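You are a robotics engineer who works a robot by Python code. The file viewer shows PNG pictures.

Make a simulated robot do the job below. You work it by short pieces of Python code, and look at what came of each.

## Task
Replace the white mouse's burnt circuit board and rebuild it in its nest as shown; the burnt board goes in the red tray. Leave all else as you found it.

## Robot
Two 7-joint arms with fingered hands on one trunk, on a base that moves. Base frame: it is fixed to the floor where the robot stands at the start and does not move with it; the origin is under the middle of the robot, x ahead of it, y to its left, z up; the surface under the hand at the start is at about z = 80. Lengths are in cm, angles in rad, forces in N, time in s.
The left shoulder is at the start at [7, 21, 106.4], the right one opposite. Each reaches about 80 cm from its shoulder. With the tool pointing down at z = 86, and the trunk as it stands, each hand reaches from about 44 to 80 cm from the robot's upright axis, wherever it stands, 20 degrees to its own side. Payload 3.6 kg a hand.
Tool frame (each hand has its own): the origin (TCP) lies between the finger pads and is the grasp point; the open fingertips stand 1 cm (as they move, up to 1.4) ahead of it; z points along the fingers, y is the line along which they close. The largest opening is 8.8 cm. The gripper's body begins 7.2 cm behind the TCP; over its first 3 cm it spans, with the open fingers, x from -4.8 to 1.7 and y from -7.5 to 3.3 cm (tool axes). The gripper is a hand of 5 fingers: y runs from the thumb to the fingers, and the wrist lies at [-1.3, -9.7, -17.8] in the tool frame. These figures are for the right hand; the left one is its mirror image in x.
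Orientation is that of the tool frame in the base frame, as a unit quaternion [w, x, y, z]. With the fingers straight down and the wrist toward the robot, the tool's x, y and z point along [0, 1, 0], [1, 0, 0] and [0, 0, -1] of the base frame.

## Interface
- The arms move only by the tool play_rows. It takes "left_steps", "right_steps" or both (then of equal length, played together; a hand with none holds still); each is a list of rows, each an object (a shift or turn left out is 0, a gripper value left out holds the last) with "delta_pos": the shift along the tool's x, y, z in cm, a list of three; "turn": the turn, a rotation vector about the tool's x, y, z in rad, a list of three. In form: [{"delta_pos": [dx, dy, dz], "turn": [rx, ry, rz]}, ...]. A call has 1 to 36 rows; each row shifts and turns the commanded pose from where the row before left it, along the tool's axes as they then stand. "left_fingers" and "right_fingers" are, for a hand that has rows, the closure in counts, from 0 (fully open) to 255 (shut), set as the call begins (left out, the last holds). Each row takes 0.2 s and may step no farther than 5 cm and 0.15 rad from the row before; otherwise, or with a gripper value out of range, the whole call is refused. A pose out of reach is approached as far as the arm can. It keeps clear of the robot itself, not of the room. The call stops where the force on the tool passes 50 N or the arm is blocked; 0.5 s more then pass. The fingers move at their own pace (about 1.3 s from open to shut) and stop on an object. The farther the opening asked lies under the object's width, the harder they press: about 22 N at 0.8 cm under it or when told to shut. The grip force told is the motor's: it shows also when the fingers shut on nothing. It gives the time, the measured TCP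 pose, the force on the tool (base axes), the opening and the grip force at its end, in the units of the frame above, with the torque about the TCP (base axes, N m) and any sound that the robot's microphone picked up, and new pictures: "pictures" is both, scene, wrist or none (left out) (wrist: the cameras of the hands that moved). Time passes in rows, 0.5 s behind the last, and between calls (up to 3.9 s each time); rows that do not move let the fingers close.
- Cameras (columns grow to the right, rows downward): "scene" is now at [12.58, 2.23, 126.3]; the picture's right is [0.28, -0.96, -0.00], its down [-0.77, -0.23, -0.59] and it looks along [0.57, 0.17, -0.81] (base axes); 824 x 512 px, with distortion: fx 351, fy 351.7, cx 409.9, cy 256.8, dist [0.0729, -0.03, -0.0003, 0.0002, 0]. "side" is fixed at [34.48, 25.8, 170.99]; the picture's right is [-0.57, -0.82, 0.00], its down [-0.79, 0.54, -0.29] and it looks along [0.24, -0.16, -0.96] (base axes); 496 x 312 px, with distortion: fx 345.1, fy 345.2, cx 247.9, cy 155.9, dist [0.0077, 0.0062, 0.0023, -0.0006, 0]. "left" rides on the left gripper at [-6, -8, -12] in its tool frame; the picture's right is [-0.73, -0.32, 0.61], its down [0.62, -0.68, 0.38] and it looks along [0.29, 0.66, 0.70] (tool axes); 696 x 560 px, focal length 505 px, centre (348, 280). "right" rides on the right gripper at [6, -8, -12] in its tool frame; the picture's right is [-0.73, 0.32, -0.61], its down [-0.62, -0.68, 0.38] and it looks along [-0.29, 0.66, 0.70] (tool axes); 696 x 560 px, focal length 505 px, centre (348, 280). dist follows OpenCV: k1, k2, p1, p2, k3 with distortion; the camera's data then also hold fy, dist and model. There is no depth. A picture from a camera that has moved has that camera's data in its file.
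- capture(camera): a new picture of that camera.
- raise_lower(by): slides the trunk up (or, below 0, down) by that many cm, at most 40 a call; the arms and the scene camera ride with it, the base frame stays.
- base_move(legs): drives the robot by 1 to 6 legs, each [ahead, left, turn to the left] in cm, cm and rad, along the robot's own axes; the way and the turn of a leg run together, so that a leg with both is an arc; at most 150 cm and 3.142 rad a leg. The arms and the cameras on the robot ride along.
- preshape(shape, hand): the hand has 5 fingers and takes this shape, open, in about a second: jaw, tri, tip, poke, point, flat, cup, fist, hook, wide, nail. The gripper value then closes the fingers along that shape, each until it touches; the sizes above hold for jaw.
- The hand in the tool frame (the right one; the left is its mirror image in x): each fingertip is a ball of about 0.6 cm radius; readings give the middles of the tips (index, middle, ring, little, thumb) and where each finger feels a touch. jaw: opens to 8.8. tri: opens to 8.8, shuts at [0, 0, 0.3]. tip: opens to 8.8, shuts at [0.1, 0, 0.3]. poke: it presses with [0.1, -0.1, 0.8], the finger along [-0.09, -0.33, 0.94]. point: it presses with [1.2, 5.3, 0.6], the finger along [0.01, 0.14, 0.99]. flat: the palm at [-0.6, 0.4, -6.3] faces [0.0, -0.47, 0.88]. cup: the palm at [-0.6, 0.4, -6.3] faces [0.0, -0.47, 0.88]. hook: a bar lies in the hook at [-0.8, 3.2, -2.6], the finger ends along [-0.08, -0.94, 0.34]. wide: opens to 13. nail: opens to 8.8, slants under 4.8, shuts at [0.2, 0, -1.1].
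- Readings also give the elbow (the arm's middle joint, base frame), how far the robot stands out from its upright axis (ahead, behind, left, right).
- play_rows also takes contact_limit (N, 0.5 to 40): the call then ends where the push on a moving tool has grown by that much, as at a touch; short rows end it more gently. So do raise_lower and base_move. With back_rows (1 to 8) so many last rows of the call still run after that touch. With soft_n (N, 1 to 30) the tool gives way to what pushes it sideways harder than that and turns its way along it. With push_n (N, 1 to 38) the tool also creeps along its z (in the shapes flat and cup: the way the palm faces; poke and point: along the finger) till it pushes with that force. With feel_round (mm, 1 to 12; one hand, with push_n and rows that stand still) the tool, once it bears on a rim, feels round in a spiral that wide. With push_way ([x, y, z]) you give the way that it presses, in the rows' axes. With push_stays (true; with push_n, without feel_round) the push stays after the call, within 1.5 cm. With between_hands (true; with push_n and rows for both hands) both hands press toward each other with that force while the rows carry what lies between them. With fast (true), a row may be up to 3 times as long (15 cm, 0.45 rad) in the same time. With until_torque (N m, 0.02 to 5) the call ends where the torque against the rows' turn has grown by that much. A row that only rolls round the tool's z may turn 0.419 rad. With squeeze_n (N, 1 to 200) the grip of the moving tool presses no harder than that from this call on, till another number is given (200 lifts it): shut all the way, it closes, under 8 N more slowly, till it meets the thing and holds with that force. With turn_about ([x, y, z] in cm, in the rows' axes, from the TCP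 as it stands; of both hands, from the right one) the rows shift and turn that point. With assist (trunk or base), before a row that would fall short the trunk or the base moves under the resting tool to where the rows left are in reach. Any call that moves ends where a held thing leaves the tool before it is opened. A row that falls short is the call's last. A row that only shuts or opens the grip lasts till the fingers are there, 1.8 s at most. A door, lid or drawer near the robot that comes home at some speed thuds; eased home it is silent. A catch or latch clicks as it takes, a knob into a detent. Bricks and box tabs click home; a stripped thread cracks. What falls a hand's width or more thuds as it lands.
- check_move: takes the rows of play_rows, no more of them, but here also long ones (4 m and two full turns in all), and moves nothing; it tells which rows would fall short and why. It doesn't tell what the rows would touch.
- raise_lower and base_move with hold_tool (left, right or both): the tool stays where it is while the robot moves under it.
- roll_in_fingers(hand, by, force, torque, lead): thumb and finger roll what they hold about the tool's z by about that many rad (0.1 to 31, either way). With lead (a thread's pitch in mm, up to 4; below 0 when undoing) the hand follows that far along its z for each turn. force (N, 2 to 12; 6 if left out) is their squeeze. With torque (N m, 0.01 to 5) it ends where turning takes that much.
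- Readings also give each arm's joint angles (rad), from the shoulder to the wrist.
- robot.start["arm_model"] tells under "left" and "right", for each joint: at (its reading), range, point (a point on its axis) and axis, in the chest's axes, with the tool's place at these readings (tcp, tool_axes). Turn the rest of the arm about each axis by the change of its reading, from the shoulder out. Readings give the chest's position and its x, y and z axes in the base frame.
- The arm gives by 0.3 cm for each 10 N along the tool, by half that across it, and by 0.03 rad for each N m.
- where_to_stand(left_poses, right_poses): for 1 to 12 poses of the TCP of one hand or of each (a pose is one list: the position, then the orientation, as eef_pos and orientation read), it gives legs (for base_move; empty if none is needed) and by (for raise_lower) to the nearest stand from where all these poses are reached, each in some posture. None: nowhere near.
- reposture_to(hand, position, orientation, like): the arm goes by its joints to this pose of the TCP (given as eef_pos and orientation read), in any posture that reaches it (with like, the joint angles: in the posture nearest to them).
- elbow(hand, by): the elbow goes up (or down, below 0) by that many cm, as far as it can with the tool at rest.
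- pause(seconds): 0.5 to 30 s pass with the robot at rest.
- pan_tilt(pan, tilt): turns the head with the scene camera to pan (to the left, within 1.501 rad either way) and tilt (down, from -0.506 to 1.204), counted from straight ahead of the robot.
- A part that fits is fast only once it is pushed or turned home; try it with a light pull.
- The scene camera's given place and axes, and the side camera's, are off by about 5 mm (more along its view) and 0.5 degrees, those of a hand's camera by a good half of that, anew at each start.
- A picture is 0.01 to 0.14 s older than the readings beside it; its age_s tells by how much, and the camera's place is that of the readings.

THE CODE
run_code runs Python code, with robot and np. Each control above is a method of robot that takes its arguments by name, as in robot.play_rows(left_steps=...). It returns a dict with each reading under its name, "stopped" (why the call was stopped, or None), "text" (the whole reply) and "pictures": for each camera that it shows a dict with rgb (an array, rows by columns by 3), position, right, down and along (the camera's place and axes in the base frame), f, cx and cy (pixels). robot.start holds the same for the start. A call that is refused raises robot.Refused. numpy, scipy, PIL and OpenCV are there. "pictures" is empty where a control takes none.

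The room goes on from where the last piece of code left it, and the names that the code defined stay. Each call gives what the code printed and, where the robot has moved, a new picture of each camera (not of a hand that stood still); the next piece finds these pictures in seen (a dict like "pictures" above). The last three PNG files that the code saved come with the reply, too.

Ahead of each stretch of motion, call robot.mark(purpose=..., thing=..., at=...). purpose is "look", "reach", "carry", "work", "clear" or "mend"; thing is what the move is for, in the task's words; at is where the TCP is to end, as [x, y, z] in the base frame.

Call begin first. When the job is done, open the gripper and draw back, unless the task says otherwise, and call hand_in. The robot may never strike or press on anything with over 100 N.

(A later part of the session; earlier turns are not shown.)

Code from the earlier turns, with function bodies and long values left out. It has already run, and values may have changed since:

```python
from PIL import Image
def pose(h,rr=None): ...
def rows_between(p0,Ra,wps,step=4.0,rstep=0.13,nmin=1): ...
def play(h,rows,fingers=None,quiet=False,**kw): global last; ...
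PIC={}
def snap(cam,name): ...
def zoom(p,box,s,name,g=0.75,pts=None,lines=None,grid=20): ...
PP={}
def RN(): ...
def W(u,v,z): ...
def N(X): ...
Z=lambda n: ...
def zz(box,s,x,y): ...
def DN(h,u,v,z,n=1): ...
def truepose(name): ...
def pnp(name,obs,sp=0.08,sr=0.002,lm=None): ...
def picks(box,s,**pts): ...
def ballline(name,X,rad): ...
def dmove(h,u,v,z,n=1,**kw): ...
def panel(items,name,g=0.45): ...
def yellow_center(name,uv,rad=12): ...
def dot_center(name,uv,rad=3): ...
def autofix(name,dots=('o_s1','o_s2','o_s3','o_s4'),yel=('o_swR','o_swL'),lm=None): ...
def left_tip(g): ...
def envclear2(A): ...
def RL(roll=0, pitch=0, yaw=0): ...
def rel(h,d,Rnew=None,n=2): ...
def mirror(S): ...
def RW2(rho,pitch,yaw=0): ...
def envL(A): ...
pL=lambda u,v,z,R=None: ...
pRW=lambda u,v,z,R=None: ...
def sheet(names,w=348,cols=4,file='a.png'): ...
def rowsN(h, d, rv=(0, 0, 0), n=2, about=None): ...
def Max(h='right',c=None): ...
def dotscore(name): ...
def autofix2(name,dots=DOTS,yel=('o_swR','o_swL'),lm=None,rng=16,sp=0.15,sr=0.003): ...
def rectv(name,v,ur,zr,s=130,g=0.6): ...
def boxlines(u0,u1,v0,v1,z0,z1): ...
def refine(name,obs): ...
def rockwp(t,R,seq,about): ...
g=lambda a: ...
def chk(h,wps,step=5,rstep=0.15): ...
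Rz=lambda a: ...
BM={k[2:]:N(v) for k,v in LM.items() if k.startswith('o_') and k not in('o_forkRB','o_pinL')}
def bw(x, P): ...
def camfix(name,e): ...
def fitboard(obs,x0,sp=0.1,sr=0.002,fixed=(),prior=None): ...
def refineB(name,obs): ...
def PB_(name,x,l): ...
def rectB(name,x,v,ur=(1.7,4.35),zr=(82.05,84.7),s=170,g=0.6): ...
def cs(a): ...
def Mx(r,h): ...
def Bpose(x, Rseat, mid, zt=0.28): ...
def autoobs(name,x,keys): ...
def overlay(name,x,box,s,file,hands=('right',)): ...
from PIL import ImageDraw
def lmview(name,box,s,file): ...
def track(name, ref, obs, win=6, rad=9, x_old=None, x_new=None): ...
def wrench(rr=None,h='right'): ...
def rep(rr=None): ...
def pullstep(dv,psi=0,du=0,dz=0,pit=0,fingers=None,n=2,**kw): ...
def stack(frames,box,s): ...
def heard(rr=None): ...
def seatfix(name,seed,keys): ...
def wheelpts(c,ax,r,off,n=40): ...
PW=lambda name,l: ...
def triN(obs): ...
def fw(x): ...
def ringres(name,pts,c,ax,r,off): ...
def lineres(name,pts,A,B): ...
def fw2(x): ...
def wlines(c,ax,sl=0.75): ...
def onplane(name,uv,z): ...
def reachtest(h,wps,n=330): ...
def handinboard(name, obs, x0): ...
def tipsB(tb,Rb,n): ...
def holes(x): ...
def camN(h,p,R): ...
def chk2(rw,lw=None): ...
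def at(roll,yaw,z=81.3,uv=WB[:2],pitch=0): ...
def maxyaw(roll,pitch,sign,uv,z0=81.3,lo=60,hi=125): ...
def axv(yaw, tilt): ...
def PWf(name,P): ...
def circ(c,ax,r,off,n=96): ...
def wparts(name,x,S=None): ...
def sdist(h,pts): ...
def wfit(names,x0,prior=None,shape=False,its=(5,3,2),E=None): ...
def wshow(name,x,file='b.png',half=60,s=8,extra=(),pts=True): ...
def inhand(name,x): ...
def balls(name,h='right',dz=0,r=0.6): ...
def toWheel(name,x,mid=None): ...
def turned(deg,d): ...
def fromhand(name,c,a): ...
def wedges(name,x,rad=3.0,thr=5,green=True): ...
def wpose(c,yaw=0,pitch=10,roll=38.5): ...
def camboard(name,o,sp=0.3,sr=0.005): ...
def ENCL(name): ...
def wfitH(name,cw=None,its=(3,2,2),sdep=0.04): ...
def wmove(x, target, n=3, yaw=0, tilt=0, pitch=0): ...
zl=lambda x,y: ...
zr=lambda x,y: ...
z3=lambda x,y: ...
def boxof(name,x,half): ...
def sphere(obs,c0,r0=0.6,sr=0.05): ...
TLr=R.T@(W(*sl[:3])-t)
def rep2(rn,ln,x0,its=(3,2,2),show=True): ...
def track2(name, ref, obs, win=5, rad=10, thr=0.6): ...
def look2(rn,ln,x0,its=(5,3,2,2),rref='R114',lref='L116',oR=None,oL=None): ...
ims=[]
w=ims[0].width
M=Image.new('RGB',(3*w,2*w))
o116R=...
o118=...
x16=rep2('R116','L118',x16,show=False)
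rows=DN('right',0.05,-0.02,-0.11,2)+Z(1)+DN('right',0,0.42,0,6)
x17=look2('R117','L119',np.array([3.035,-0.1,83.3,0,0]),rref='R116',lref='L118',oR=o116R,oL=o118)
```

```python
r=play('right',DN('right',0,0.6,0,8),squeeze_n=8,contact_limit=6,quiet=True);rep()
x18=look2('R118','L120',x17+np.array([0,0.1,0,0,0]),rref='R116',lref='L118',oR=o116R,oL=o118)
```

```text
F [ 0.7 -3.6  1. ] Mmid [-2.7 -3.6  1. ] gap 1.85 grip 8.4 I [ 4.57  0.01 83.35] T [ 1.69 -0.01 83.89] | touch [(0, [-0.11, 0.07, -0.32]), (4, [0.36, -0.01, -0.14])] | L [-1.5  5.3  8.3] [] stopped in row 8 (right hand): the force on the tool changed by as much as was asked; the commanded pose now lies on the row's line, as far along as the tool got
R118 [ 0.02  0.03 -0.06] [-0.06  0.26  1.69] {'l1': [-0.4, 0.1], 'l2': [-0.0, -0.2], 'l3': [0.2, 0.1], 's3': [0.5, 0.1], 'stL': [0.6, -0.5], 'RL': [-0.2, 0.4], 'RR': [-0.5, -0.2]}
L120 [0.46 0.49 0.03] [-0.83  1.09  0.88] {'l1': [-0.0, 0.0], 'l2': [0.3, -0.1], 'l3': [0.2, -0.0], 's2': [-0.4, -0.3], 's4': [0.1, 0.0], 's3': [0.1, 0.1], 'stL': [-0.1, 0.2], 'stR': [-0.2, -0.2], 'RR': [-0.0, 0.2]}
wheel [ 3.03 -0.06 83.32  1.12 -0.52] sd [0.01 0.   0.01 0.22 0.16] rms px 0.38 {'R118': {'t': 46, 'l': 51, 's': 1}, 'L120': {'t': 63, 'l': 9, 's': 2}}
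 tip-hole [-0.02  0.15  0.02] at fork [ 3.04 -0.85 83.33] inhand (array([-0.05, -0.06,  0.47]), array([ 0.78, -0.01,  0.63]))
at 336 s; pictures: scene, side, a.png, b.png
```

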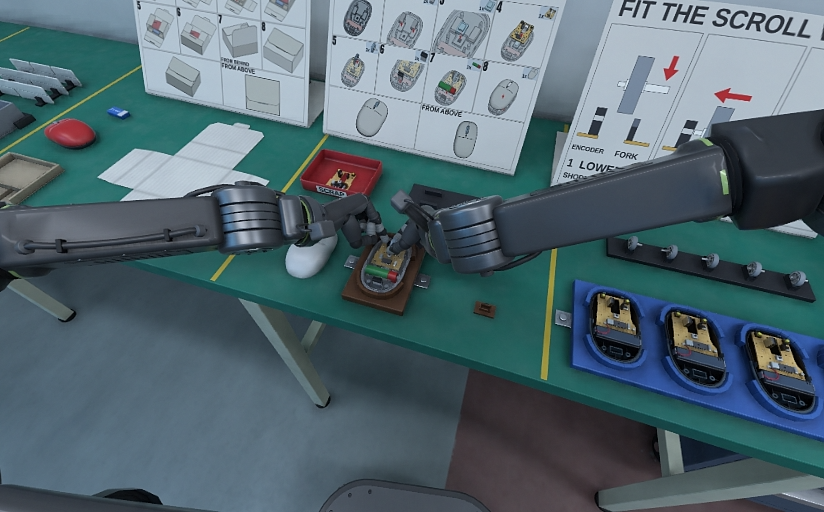

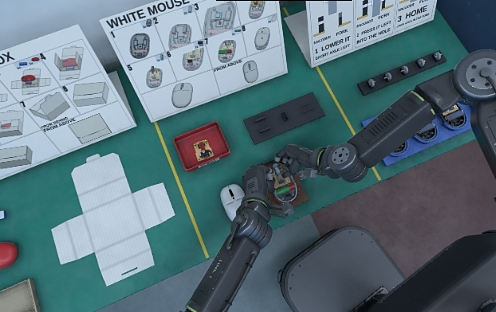

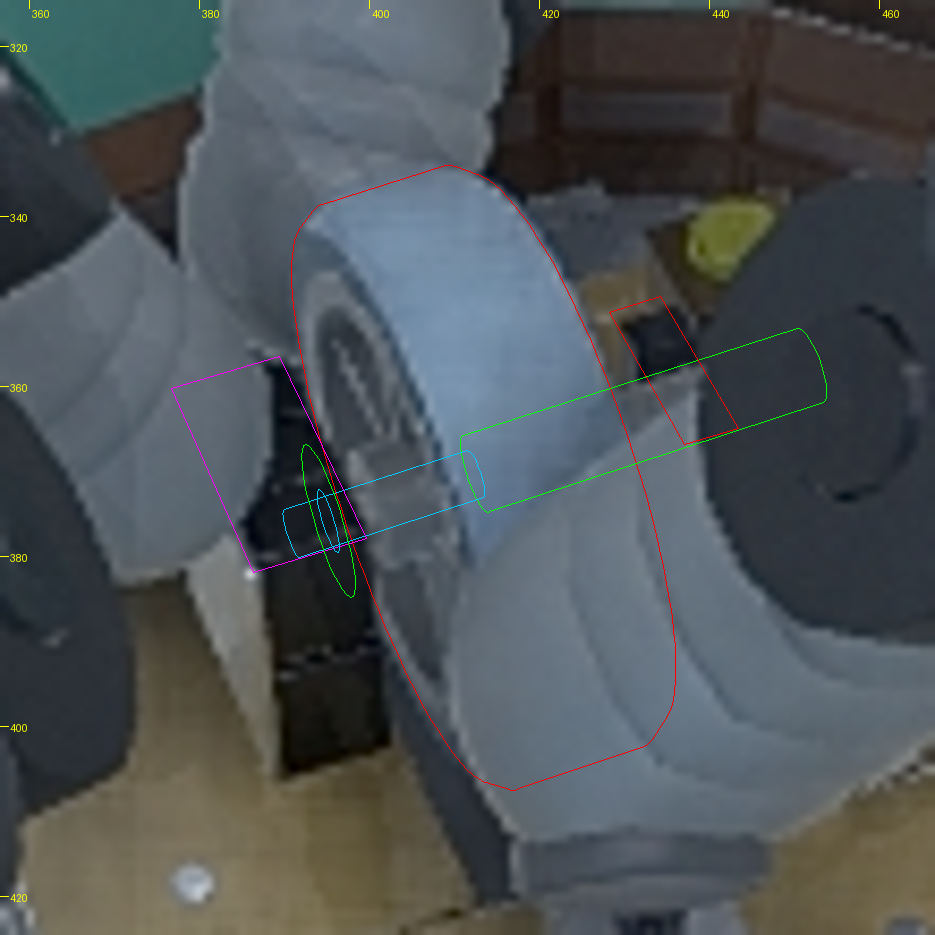

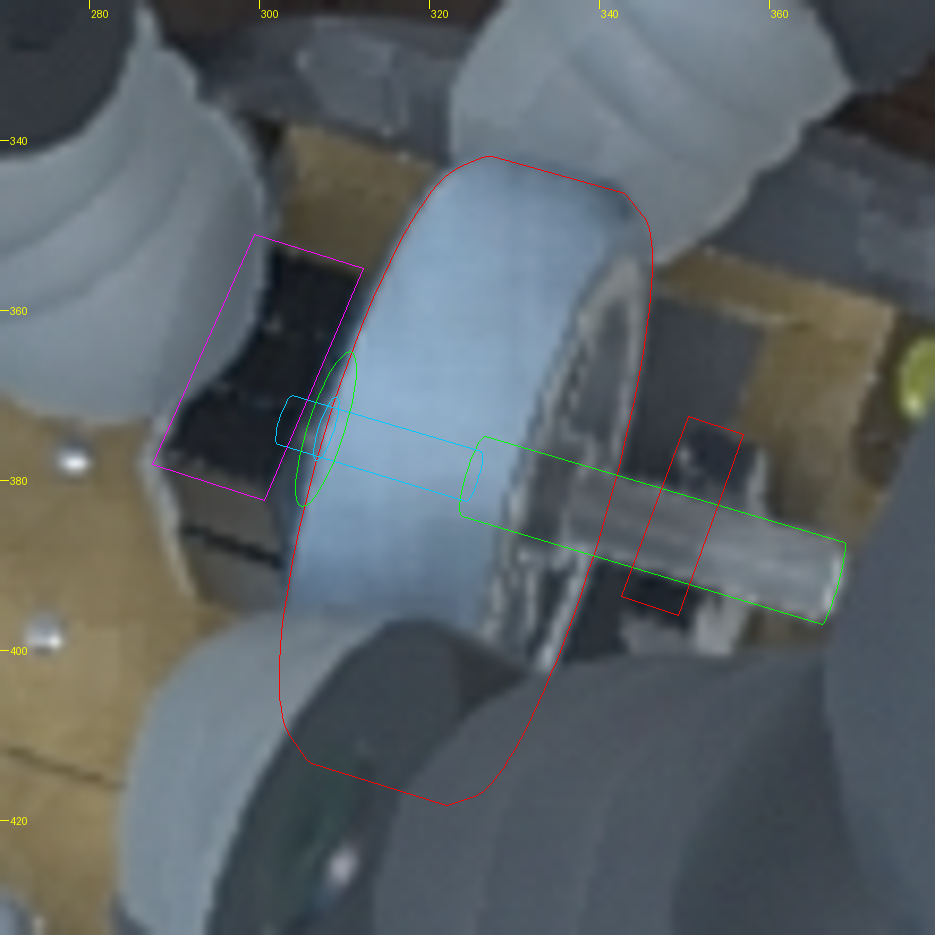

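```python
print([k for k in PIC if k in PP])
names=[k for k in PIC if k[0] in'LR' and k[1:].isdigit() and ((k[0]=='L' and 70<=int(k[1:])<=94) or (k[0]=='R' and 75<=int(k[1:])<=93))]
names=[n for n in names if n in PP][-24:]
M=Image.new('RGB',(6*200,4*200))
for i,n in enumerate(names):
    uv=PWf(n,[(2.6,0,83.2)])[0];zoom(PIC[n],(int(uv[0])-80,int(uv[1])-80,int(uv[0])+80,int(uv[1])+80),1.25,'t.png',grid=0);im=Image.open('t.png').copy();ImageDraw.Draw(im).text((3,3),n,fill=(255,255,0));M.paste(im,((i%6)*200,(i//6)*200))
M.save('a.png');import os;os.remove('t.png')
```

```text
['L1', 'S3', 'S0', 'D0', 'R0', 'L2', 'S4', 'L3', 'L4', 'R2', 'S9', 'R7', 'L11', 'R20', 'S11', 'L19', 'R21', 'L20', 'R22', 'L21', 'R23', 'R24', 'L23', 'R25', 'R26', 'R27', 'R28', 'L27', 'L28', 'R29', 'L29', 'R30', 'L30', 'L31', 'R31', 'L32', 'R32', 'R33', 'L35', 'R34', 'L36', 'R35', 'L37', 'R36', 'L38', 'R37', 'L39', 'R38', 'L40', 'R39', 'L41', 'L44', 'L45', 'L46', 'L47', 'R46', 'L48', 'R47', 'L49', 'R48', 'L50', 'L51', 'L52', 'L54', 'L55', 'R54', 'L56', 'L57', 'L58', 'L59', 'L60', 'L61', 'L62', 'R61', 'L63', 'R62', 'L64', 'R63', 'L65', 'R65', 'L67', 'R66', 'L68', 'R67', 'R68', 'L84', 'L86', 'R85', 'L87', 'R86', 'L89', 'R88', 'L92', 'L94', 'R93', 'L95', 'R94', 'L96', 'R95', 'R96', 'L98', 'L99', 'L101', 'L102', 'L103', 'L104', 'L105', 'L106', 'L107', 'L108', 'L109', 'L110', 'L111', 'L112', 'R102', 'R103', 'R104', 'R105', 'R106', 'R107', 'R108', 'R109', 'R110', 'R111', 'R112', 'R113', 'L115', 'R114', 'L116', 'R115', 'L117', 'R116', 'L118', 'R117', 'L119', 'R118', 'L120']
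at 336 s; pictures: a.png
```

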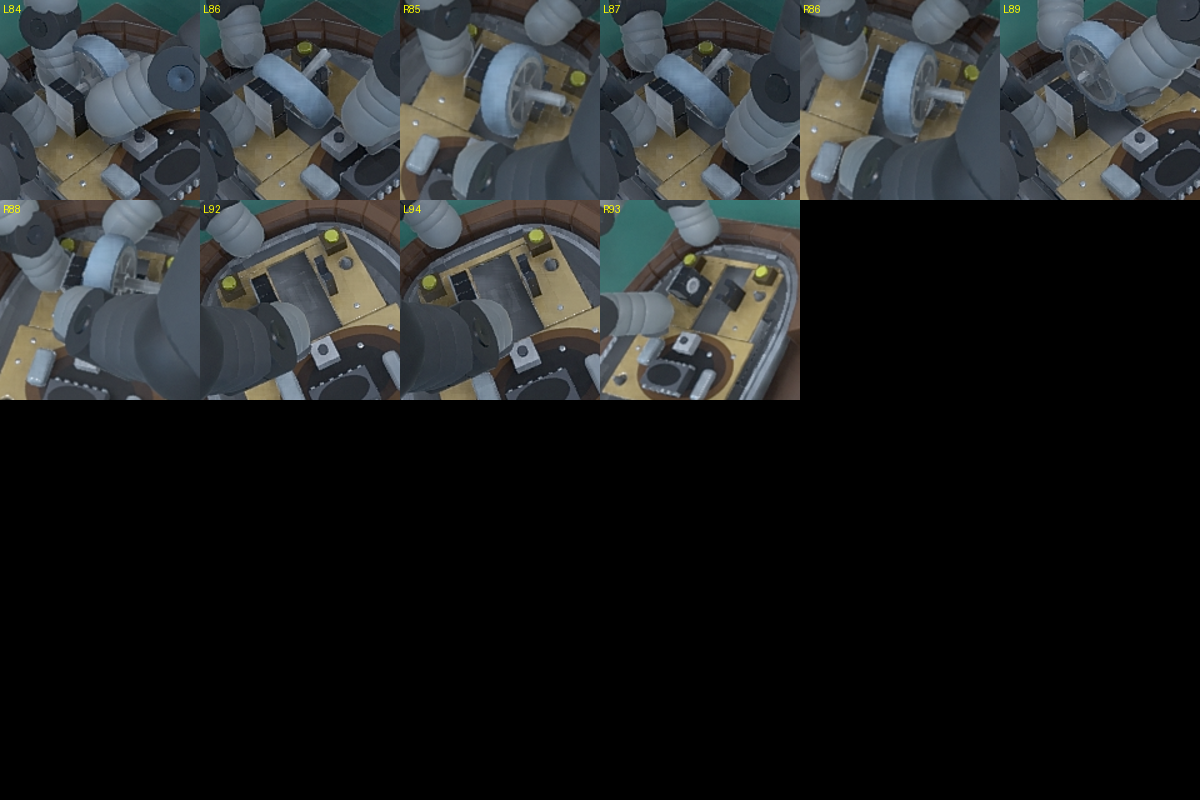

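```python
names=['L19','R21','L20','R22','L21','R23','L30','R31','L36','R35','L47','R46','L48','R47','L55','R54','L62','R61','L63','R62','L65','R65','L67','R66','L68','R67']
M=Image.new('RGB',(6*200,5*200))
for i,n in enumerate(names):
    uv=PWf(n,[(2.6,0,83.2)])[0];zoom(PIC[n],(int(uv[0])-80,int(uv[1])-80,int(uv[0])+80,int(uv[1])+80),1.25,'t.png',grid=0);im=Image.open('t.png').copy();ImageDraw.Draw(im).text((3,3),n,fill=(255,255,0));M.paste(im,((i%6)*200,(i//6)*200))
M.save('a.png');os.remove('t.png')
```

```text
at 336 s; pictures: a.png
```

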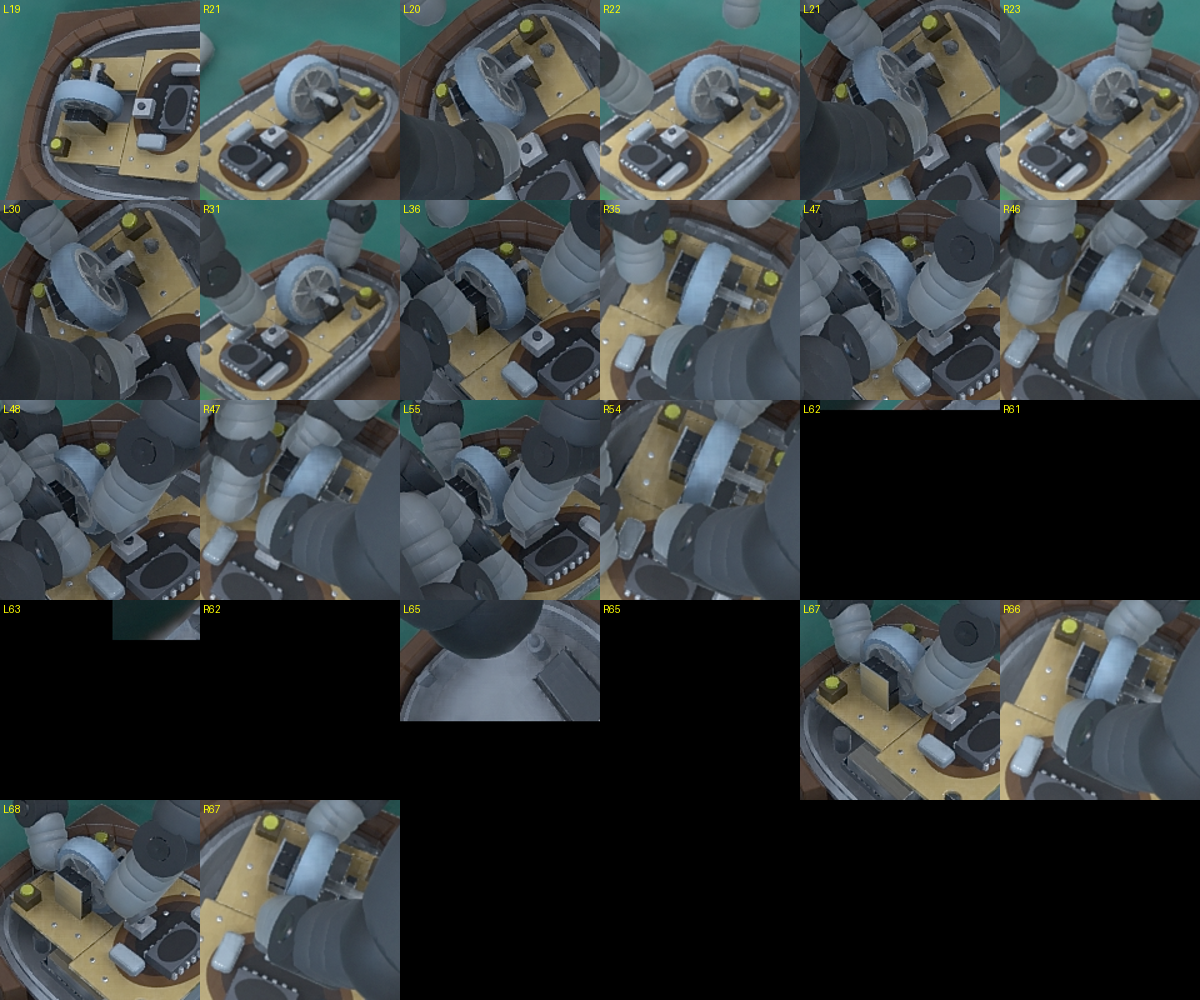

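```python
for n,f in(('R35','a.png'),('L36','b.png')):
    uv=PWf(n,[(2.4,0,83.0)])[0];bx=(int(uv[0])-85,int(uv[1])-80,int(uv[0])+85,int(uv[1])+90);print(n,bx)
    zoom(PIC[n],bx,5.6,f,pts=PWf(n,list(BM.values())))
```

```text
R35 (220, 327, 390, 497)
L36 (333, 283, 503, 453)
at 336 s; pictures: a.png, b.png
```

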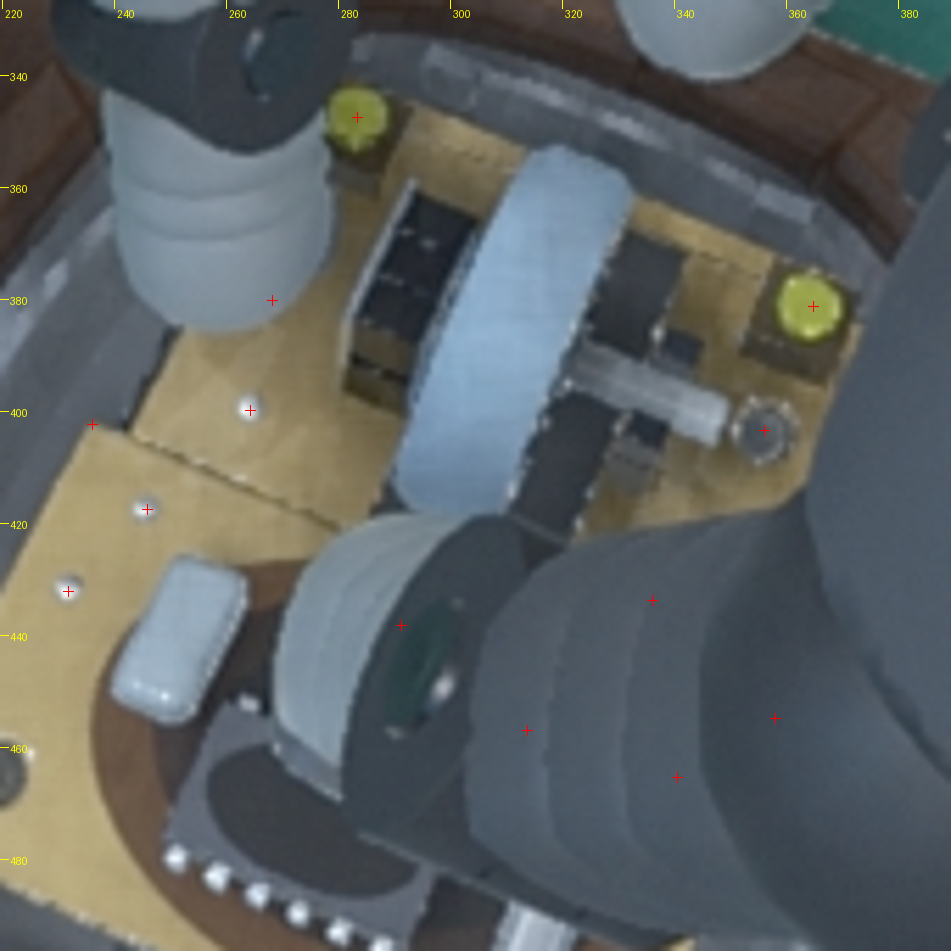

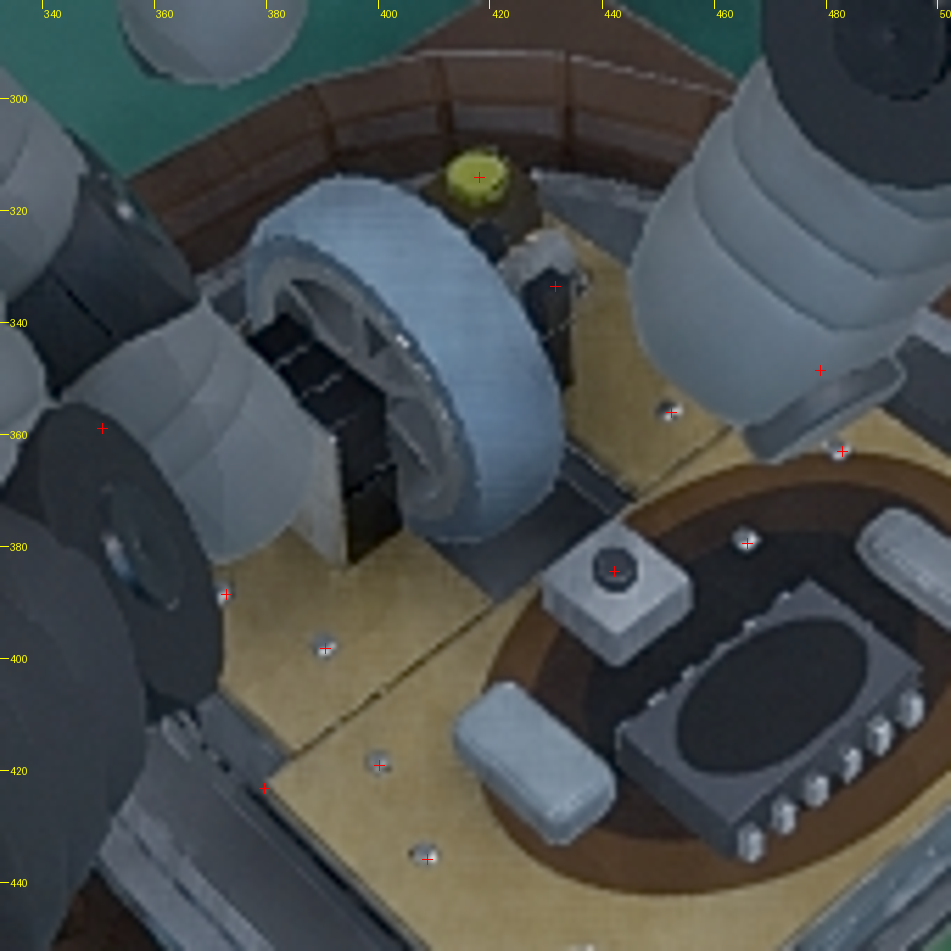

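```python
camboard('R35',picks((220,327),5.6,swL=(357,117),swR=(811,306),l1=(249,407),l2=(146,509),l3=(68,588),stL=(90,422),hR=(763,430)))
camboard('L36',picks((333,283),5.6,swR=(478,177),l1=(324,647),l2=(378,763),l3=(425,855),dpi=(615,568),s1=(669,410),s2=(746,539),s4=(839,450)))
xh=rep2('R35','L36',np.array([3.03,0.03,83.3,0,0]))
```

```text
R35 [ 0.15  0.15 -0.03] [ 0.03 -0.17  0.17] {'swL': [-0.0, -0.2], 'swR': [0.1, 0.1], 'l1': [0.0, 0.2], 'l2': [0.0, -0.3], 'l3': [-0.2, 0.2], 'stL': [0.3, 0.1], 'hR': [-0.2, -0.1]}
L36 [ 0.19  0.22 -0.01] [-0.14 -0.04 -0.09] {'swR': [-0.1, -0.1], 'l1': [0.0, -0.2], 'l2': [0.0, -0.2], 'l3': [0.2, 0.1], 'dpi': [-0.5, 0.1], 's1': [0.1, 0.1], 's2': [-0.1, 0.3], 's4': [0.1, -0.2]}
wheel [ 3.    0.07 83.37  0.29  0.28] sd [0.   0.   0.01 0.21 0.24] rms px 0.48 {'R35': {'t': 69, 'l': 54, 's': 0}, 'L36': {'t': 65, 'l': 16, 's': 0}}
 tip-hole [-0.04  0.27  0.08] at fork [ 3.   -0.85 83.37] inhand (array([-0.42,  0.37,  2.03]), array([ 0.89, -0.  ,  0.46]))
at 336 s; pictures: a.png, b.png
```

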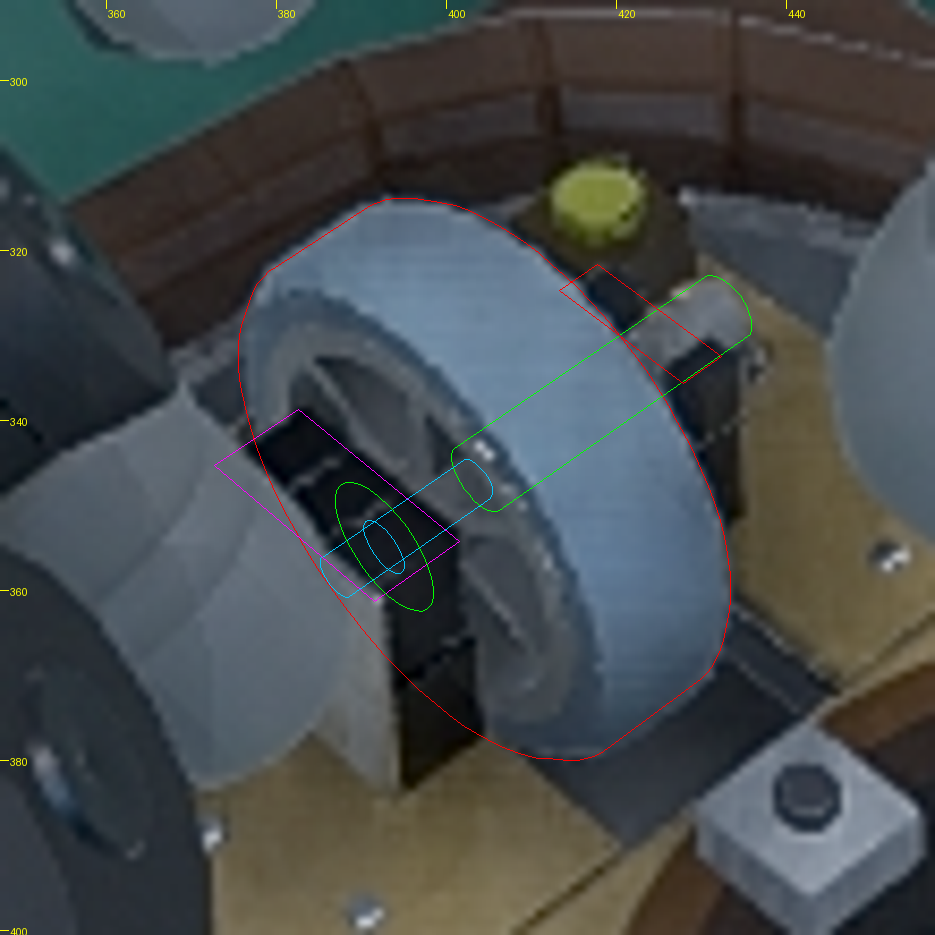

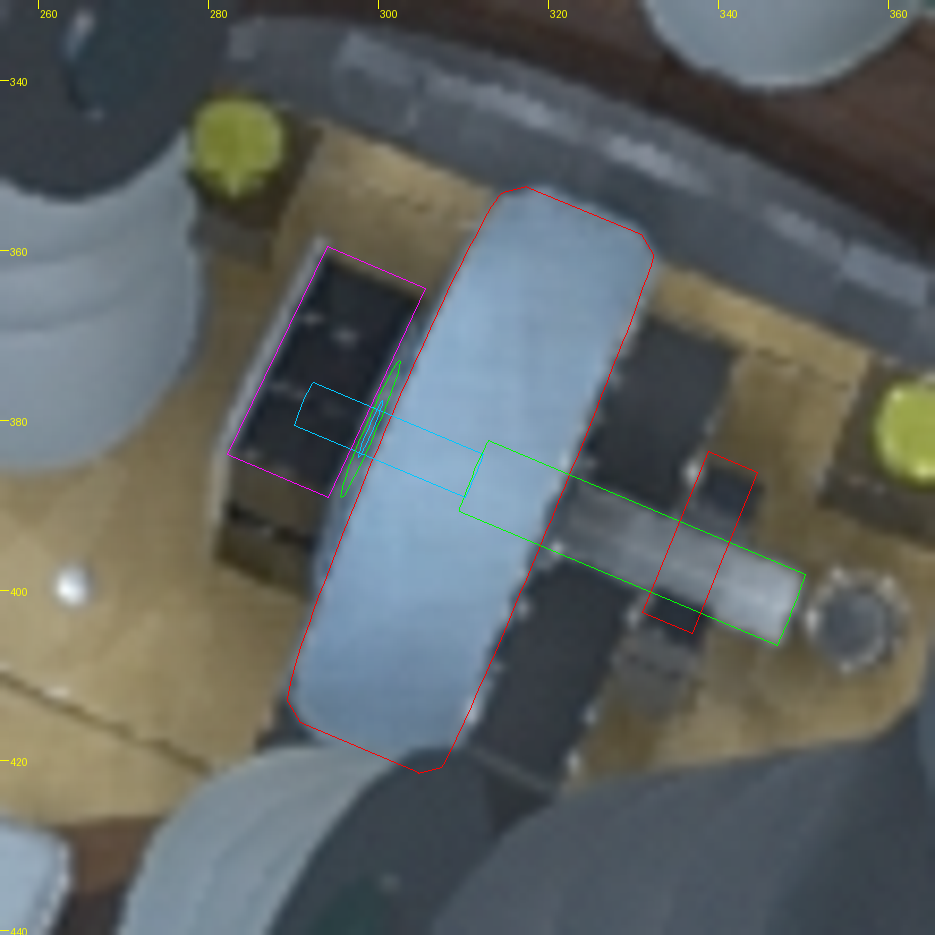

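```python
r=play('right',Z(3)+DN('right',0,0.6,0,8)+Z(2),255,squeeze_n=18,contact_limit=8,quiet=True);rep()
x19=look2('R119','L121',x18+np.array([0,0.04,0,0,0]),rref='R116',lref='L118',oR=o116R,oL=o118)
```

```text
F [-1.1 -7.6  2.4] Mmid [-1.3 -0.8 -0.1] gap 1.68 grip 17.9 I [ 4.39  0.25 83.36] T [ 1.68  0.35 83.97] | touch [(0, [-0.2, -0.04, 0.04]), (4, [0.37, 0.04, -0.12])] | L [0.9 3.9 6.8] [] stopped in row 12 (right hand): the force on the tool changed by as much as was asked; the commanded pose now lies on the row's line, as far along as the tool got
R119 [ 0.04  0.14 -0.2 ] [ 0.3  -0.28 -0.33] {'l1': [-0.2, 0.2], 'l2': [-0.2, -0.2], 'l3': [0.3, 0.1], 'stL': [0.4, -0.1], 'RL': [-0.1, 0.1]}
L121 [-0.01  0.15 -0.02] [ 0.29 -0.5   0.06] {'l1': [0.2, 0.3], 'l2': [0.2, 0.0], 'l3': [0.4, -0.1], 'dpi': [-0.6, -0.0], 's2': [-0.5, -0.1], 's4': [0.5, -0.0], 's3': [0.5, 0.2], 'stL': [-0.2, 0.2], 'stR': [-0.4, -0.4], 'RL': [-0.1, -0.3], 'RR': [-0.0, 0.3]}
wheel [ 3.03 -0.05 83.41 -0.47 -9.81] sd [0.01 0.   0.01 0.26 0.3 ] rms px 0.38 {'R119': {'t': 40, 'l': 34, 's': 0}, 'L121': {'t': 34, 'l': 10, 's': 4}}
 tip-hole [ 0.    0.15 -0.01] at fork [ 3.02 -0.85 83.55] inhand (array([-0.16, -0.05,  0.54]), array([0.66, 0.02, 0.75]))
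at 339 s; pictures: scene, side, a.png, b.png
```

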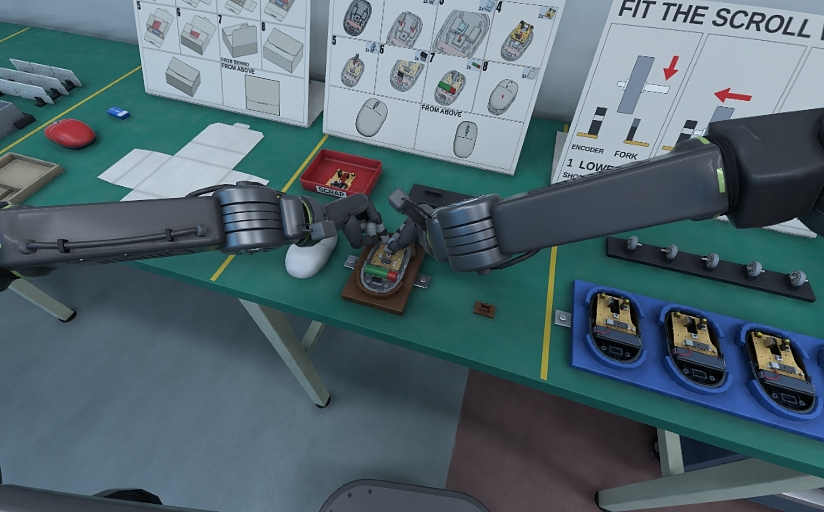

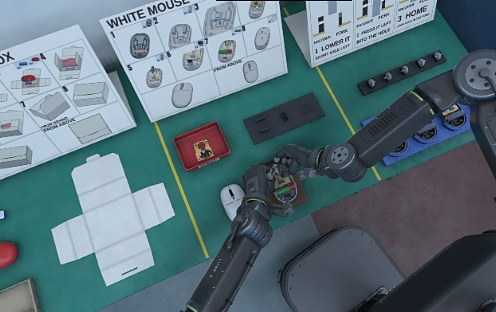

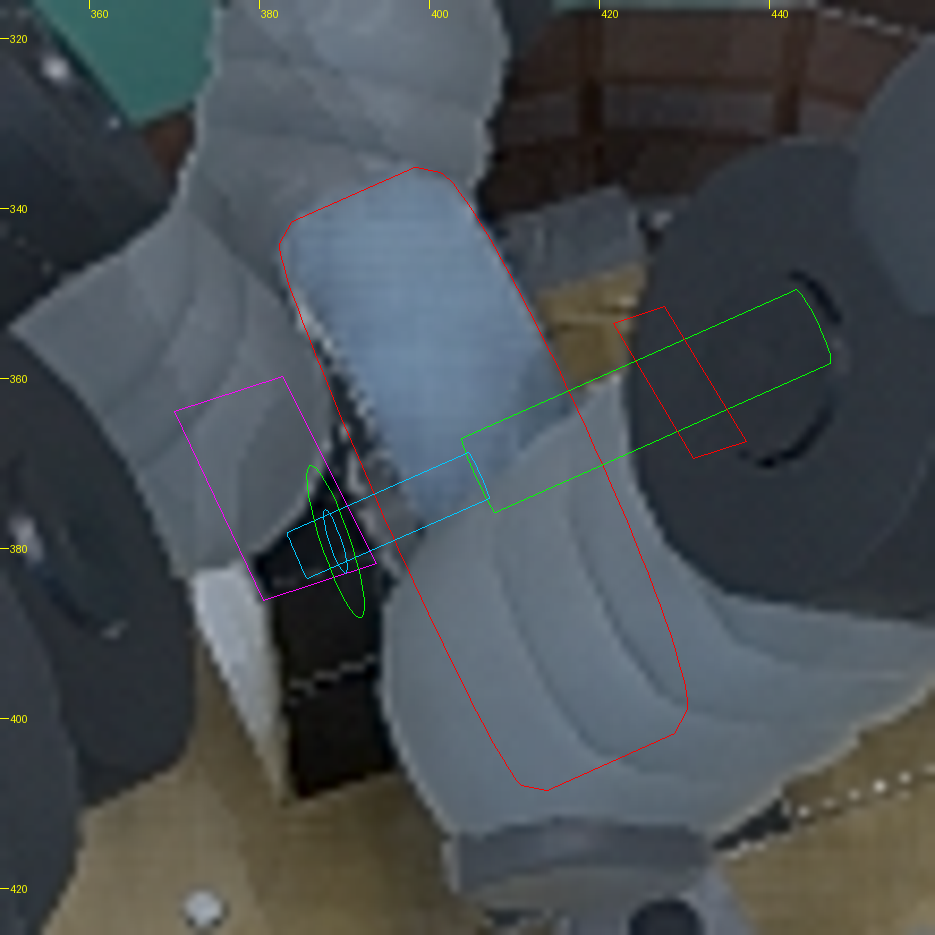

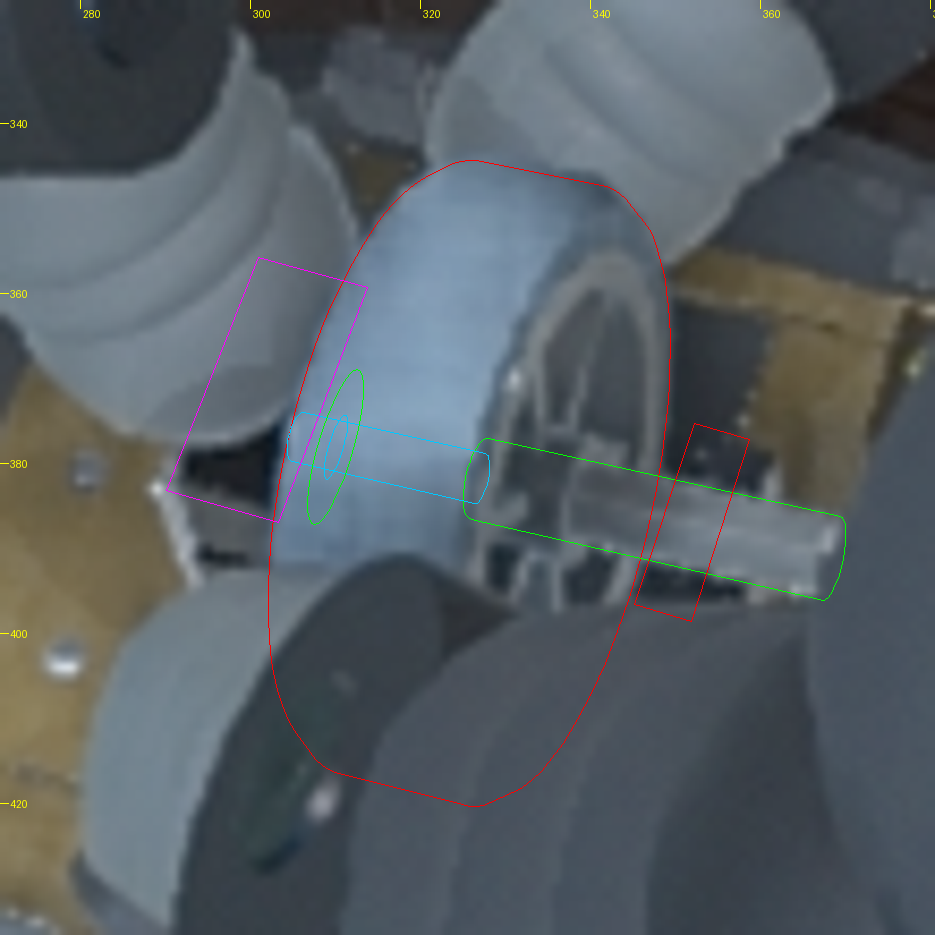

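```python
t,R=truepose('L121');print('left tip',N(t+R@TLr))
robot.mark(purpose='mend',thing='wheel',at=[float(x) for x in pose('right')[0]+RN()@np.array([0,-0.3,-0.1])])
r=play('right',DN('right',0,-0.28,-0.1,3)+Z(2),quiet=True);rep()
x20=look2('R120','L122',x19+np.array([0,-0.02,-0.05,0,4]),rref='R116',lref='L118',oR=o116R,oL=o118)
```

```text
left tip [ 3.15  1.02 84.16]
F [-0.2 -4.2  2.2] Mmid [-2.9  1.1  1.4] gap 1.64 grip 17.8 I [ 4.4   0.15 83.32] T [ 1.69  0.25 83.93] | touch [(0, [-0.14, 0.04, 0.01]), (4, [0.36, 0.11, -0.14])] | L [1.2 3.5 8.3] [] None
R120 [ 0.04  0.06 -0.04] [ 0.24 -0.26  0.13] {'l1': [-0.1, -0.1], 'l2': [0.3, -0.0], 'l3': [-0.0, 0.4], 's3': [0.2, -0.1], 'stL': [0.7, -0.3], 'RL': [-0.5, 0.4], 'RR': [-0.6, -0.1]}
L122 [0.   0.01 0.08] [ 0.24 -0.38  0.02] {'l1': [0.2, 0.6], 'l2': [-0.0, -0.0], 'l3': [0.5, 0.2], 'dpi': [-0.4, 0.0], 's2': [-0.4, -0.4], 's4': [0.6, 0.0], 's3': [-0.0, 0.1], 'stL': [-0.6, -0.0], 'stR': [-0.1, -0.1], 'RL': [0.0, -0.5], 'RR': [0.1, 0.1]}
wheel [ 2.99 -0.04 83.4  -0.79 -4.55] sd [0.01 0.   0.01 0.25 0.2 ] rms px 0.42 {'R120': {'t': 38, 'l': 46, 's': 0}, 'L122': {'t': 48, 'l': 5, 's': 2}}
 tip-hole [-0.04  0.17  0.04] at fork [ 2.97 -0.85 83.47] inhand (array([-0.04, -0.11,  0.46]), array([0.73, 0.01, 0.69]))
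at 341 s; pictures: scene, side, a.png, b.png
```

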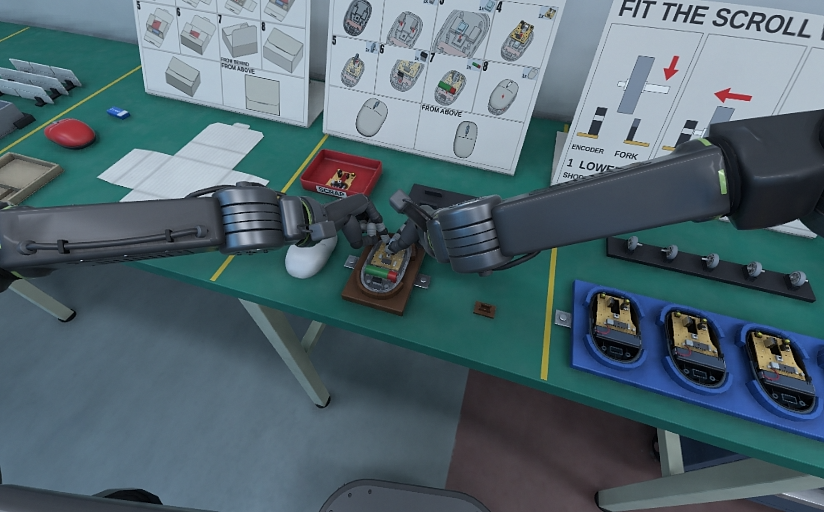

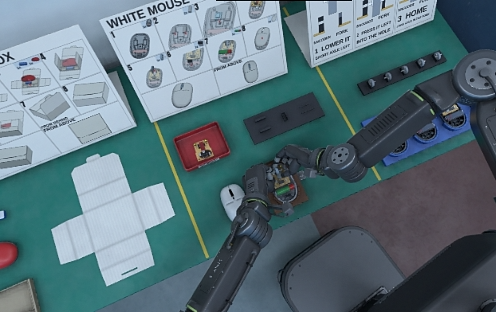

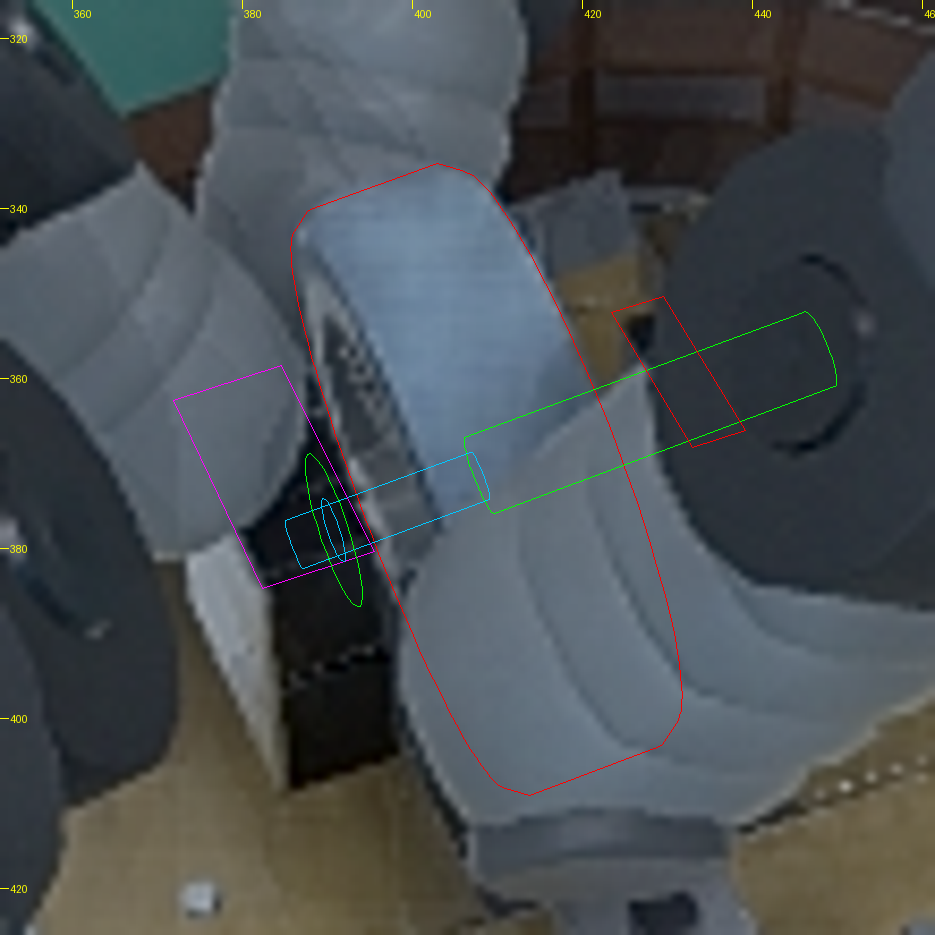

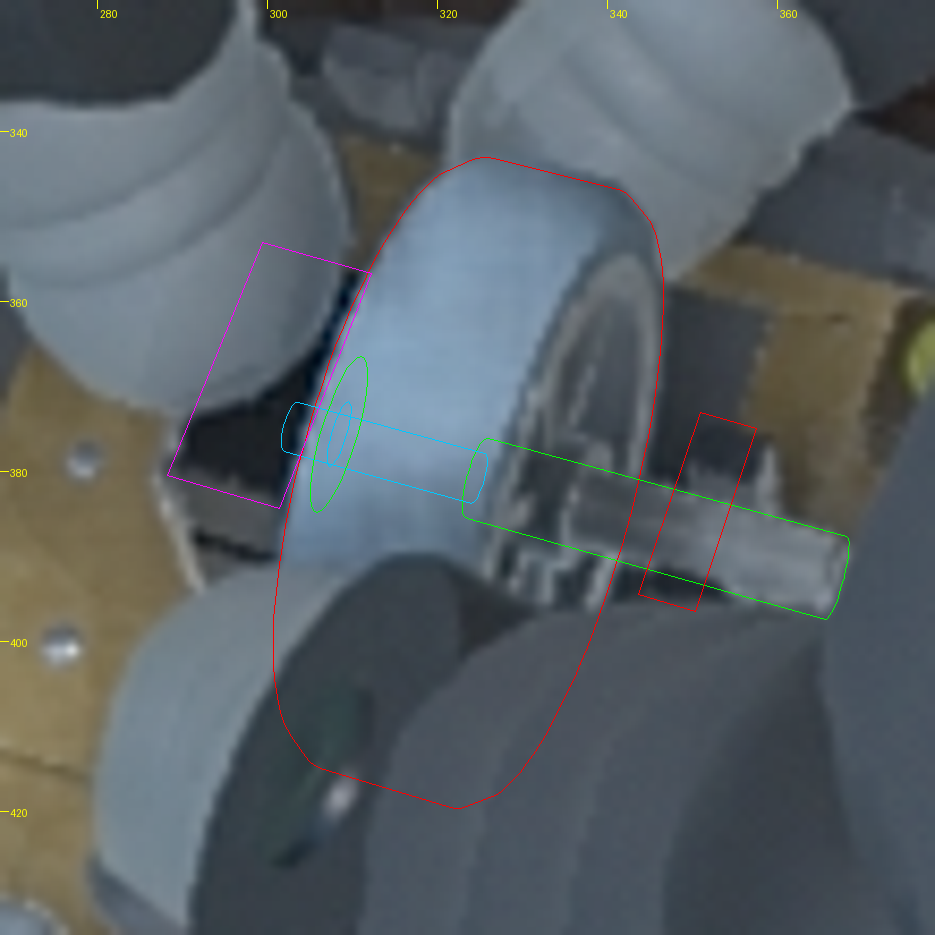

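```python
print('rim',onplane('R112',zz((160,260),4,440,302),82.7),onplane('R112',zz((160,260),4,440,278),82.7))
r=play('right',DN('right',0,-0.17,-0.04,2),quiet=True);rep()
RP=RW2(50,-12,0);tipR=np.array([0.24,0.09,0.26])
t,R=pose('right')
robot.mark(purpose='clear',thing='wheel',at=[float(x) for x in W(3.0,-5,86)])
rows=rows_between(t,R,[(t,R,2),(t+[0,0,0.4],R,1),(t+RN()@np.array([0,-0.3,1.7]),R,2),(W(3.0,-4.6,85.8),RP,4)])
r=play('right',rows,177,squeeze_n=8,quiet=True);rep()
snap('right','R121');snap('left','L123');PP['R121']=PP['R120'].copy();PP['L123']=PP['L122'].copy()
camboard('L123',track2('L123','L118',o118))
zoom(PIC['L123'],(345,300,555,535),4.2,'a.png',pts=PWf('L123',list(BM.values())))
uv=PWf('R121',[(2,0,83)])[0];bx=(int(uv[0])-100,int(uv[1])-90,int(uv[0])+110,int(uv[1])+110);print(bx)
zoom(PIC['R121'],bx,4.6,'b.png',pts=PWf('R121',list(BM.values())))
```

```text
rim [ 4.87  0.44 82.7 ] [ 5.1   0.54 82.7 ]
F [-1.5 -2.2  1.1] Mmid [ 0.6 -3.2  5.4] gap 1.64 grip 18.1 I [ 4.45 -0.11 83.34] T [ 1.78  0.1  84.02] | touch [(0, [-0.19, 0.07, 0.1]), (4, [0.33, -0.08, -0.15])] | L [2.1 4.2 3.6] [] None
F [ 0.1 -0.7  0. ] Mmid [ 2.3 -0.6 -3. ] gap 2.81 grip 0.0 I [ 5.16 -2.53 85.25] T [ 1.25 -2.58 85.15] | touch [] | L [7.6 8.1 4.7] [] None
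L123 [0.12 0.12 0.01] [0.41 0.16 0.27] {'l1': [-0.1, -0.1], 'l2': [0.2, -0.0], 'l3': [0.3, -0.0], 'dpi': [-0.6, 0.0], 's2': [-0.1, -0.2], 's4': [0.8, -0.0], 's3': [0.0, -0.1], 'stL': [-0.1, 0.1], 'stR': [-0.1, 0.2], 'RR': [-0.0, 0.1]}
(141, 329, 351, 529)
at 346 s; pictures: scene, right, left, side, a.png, b.png
```

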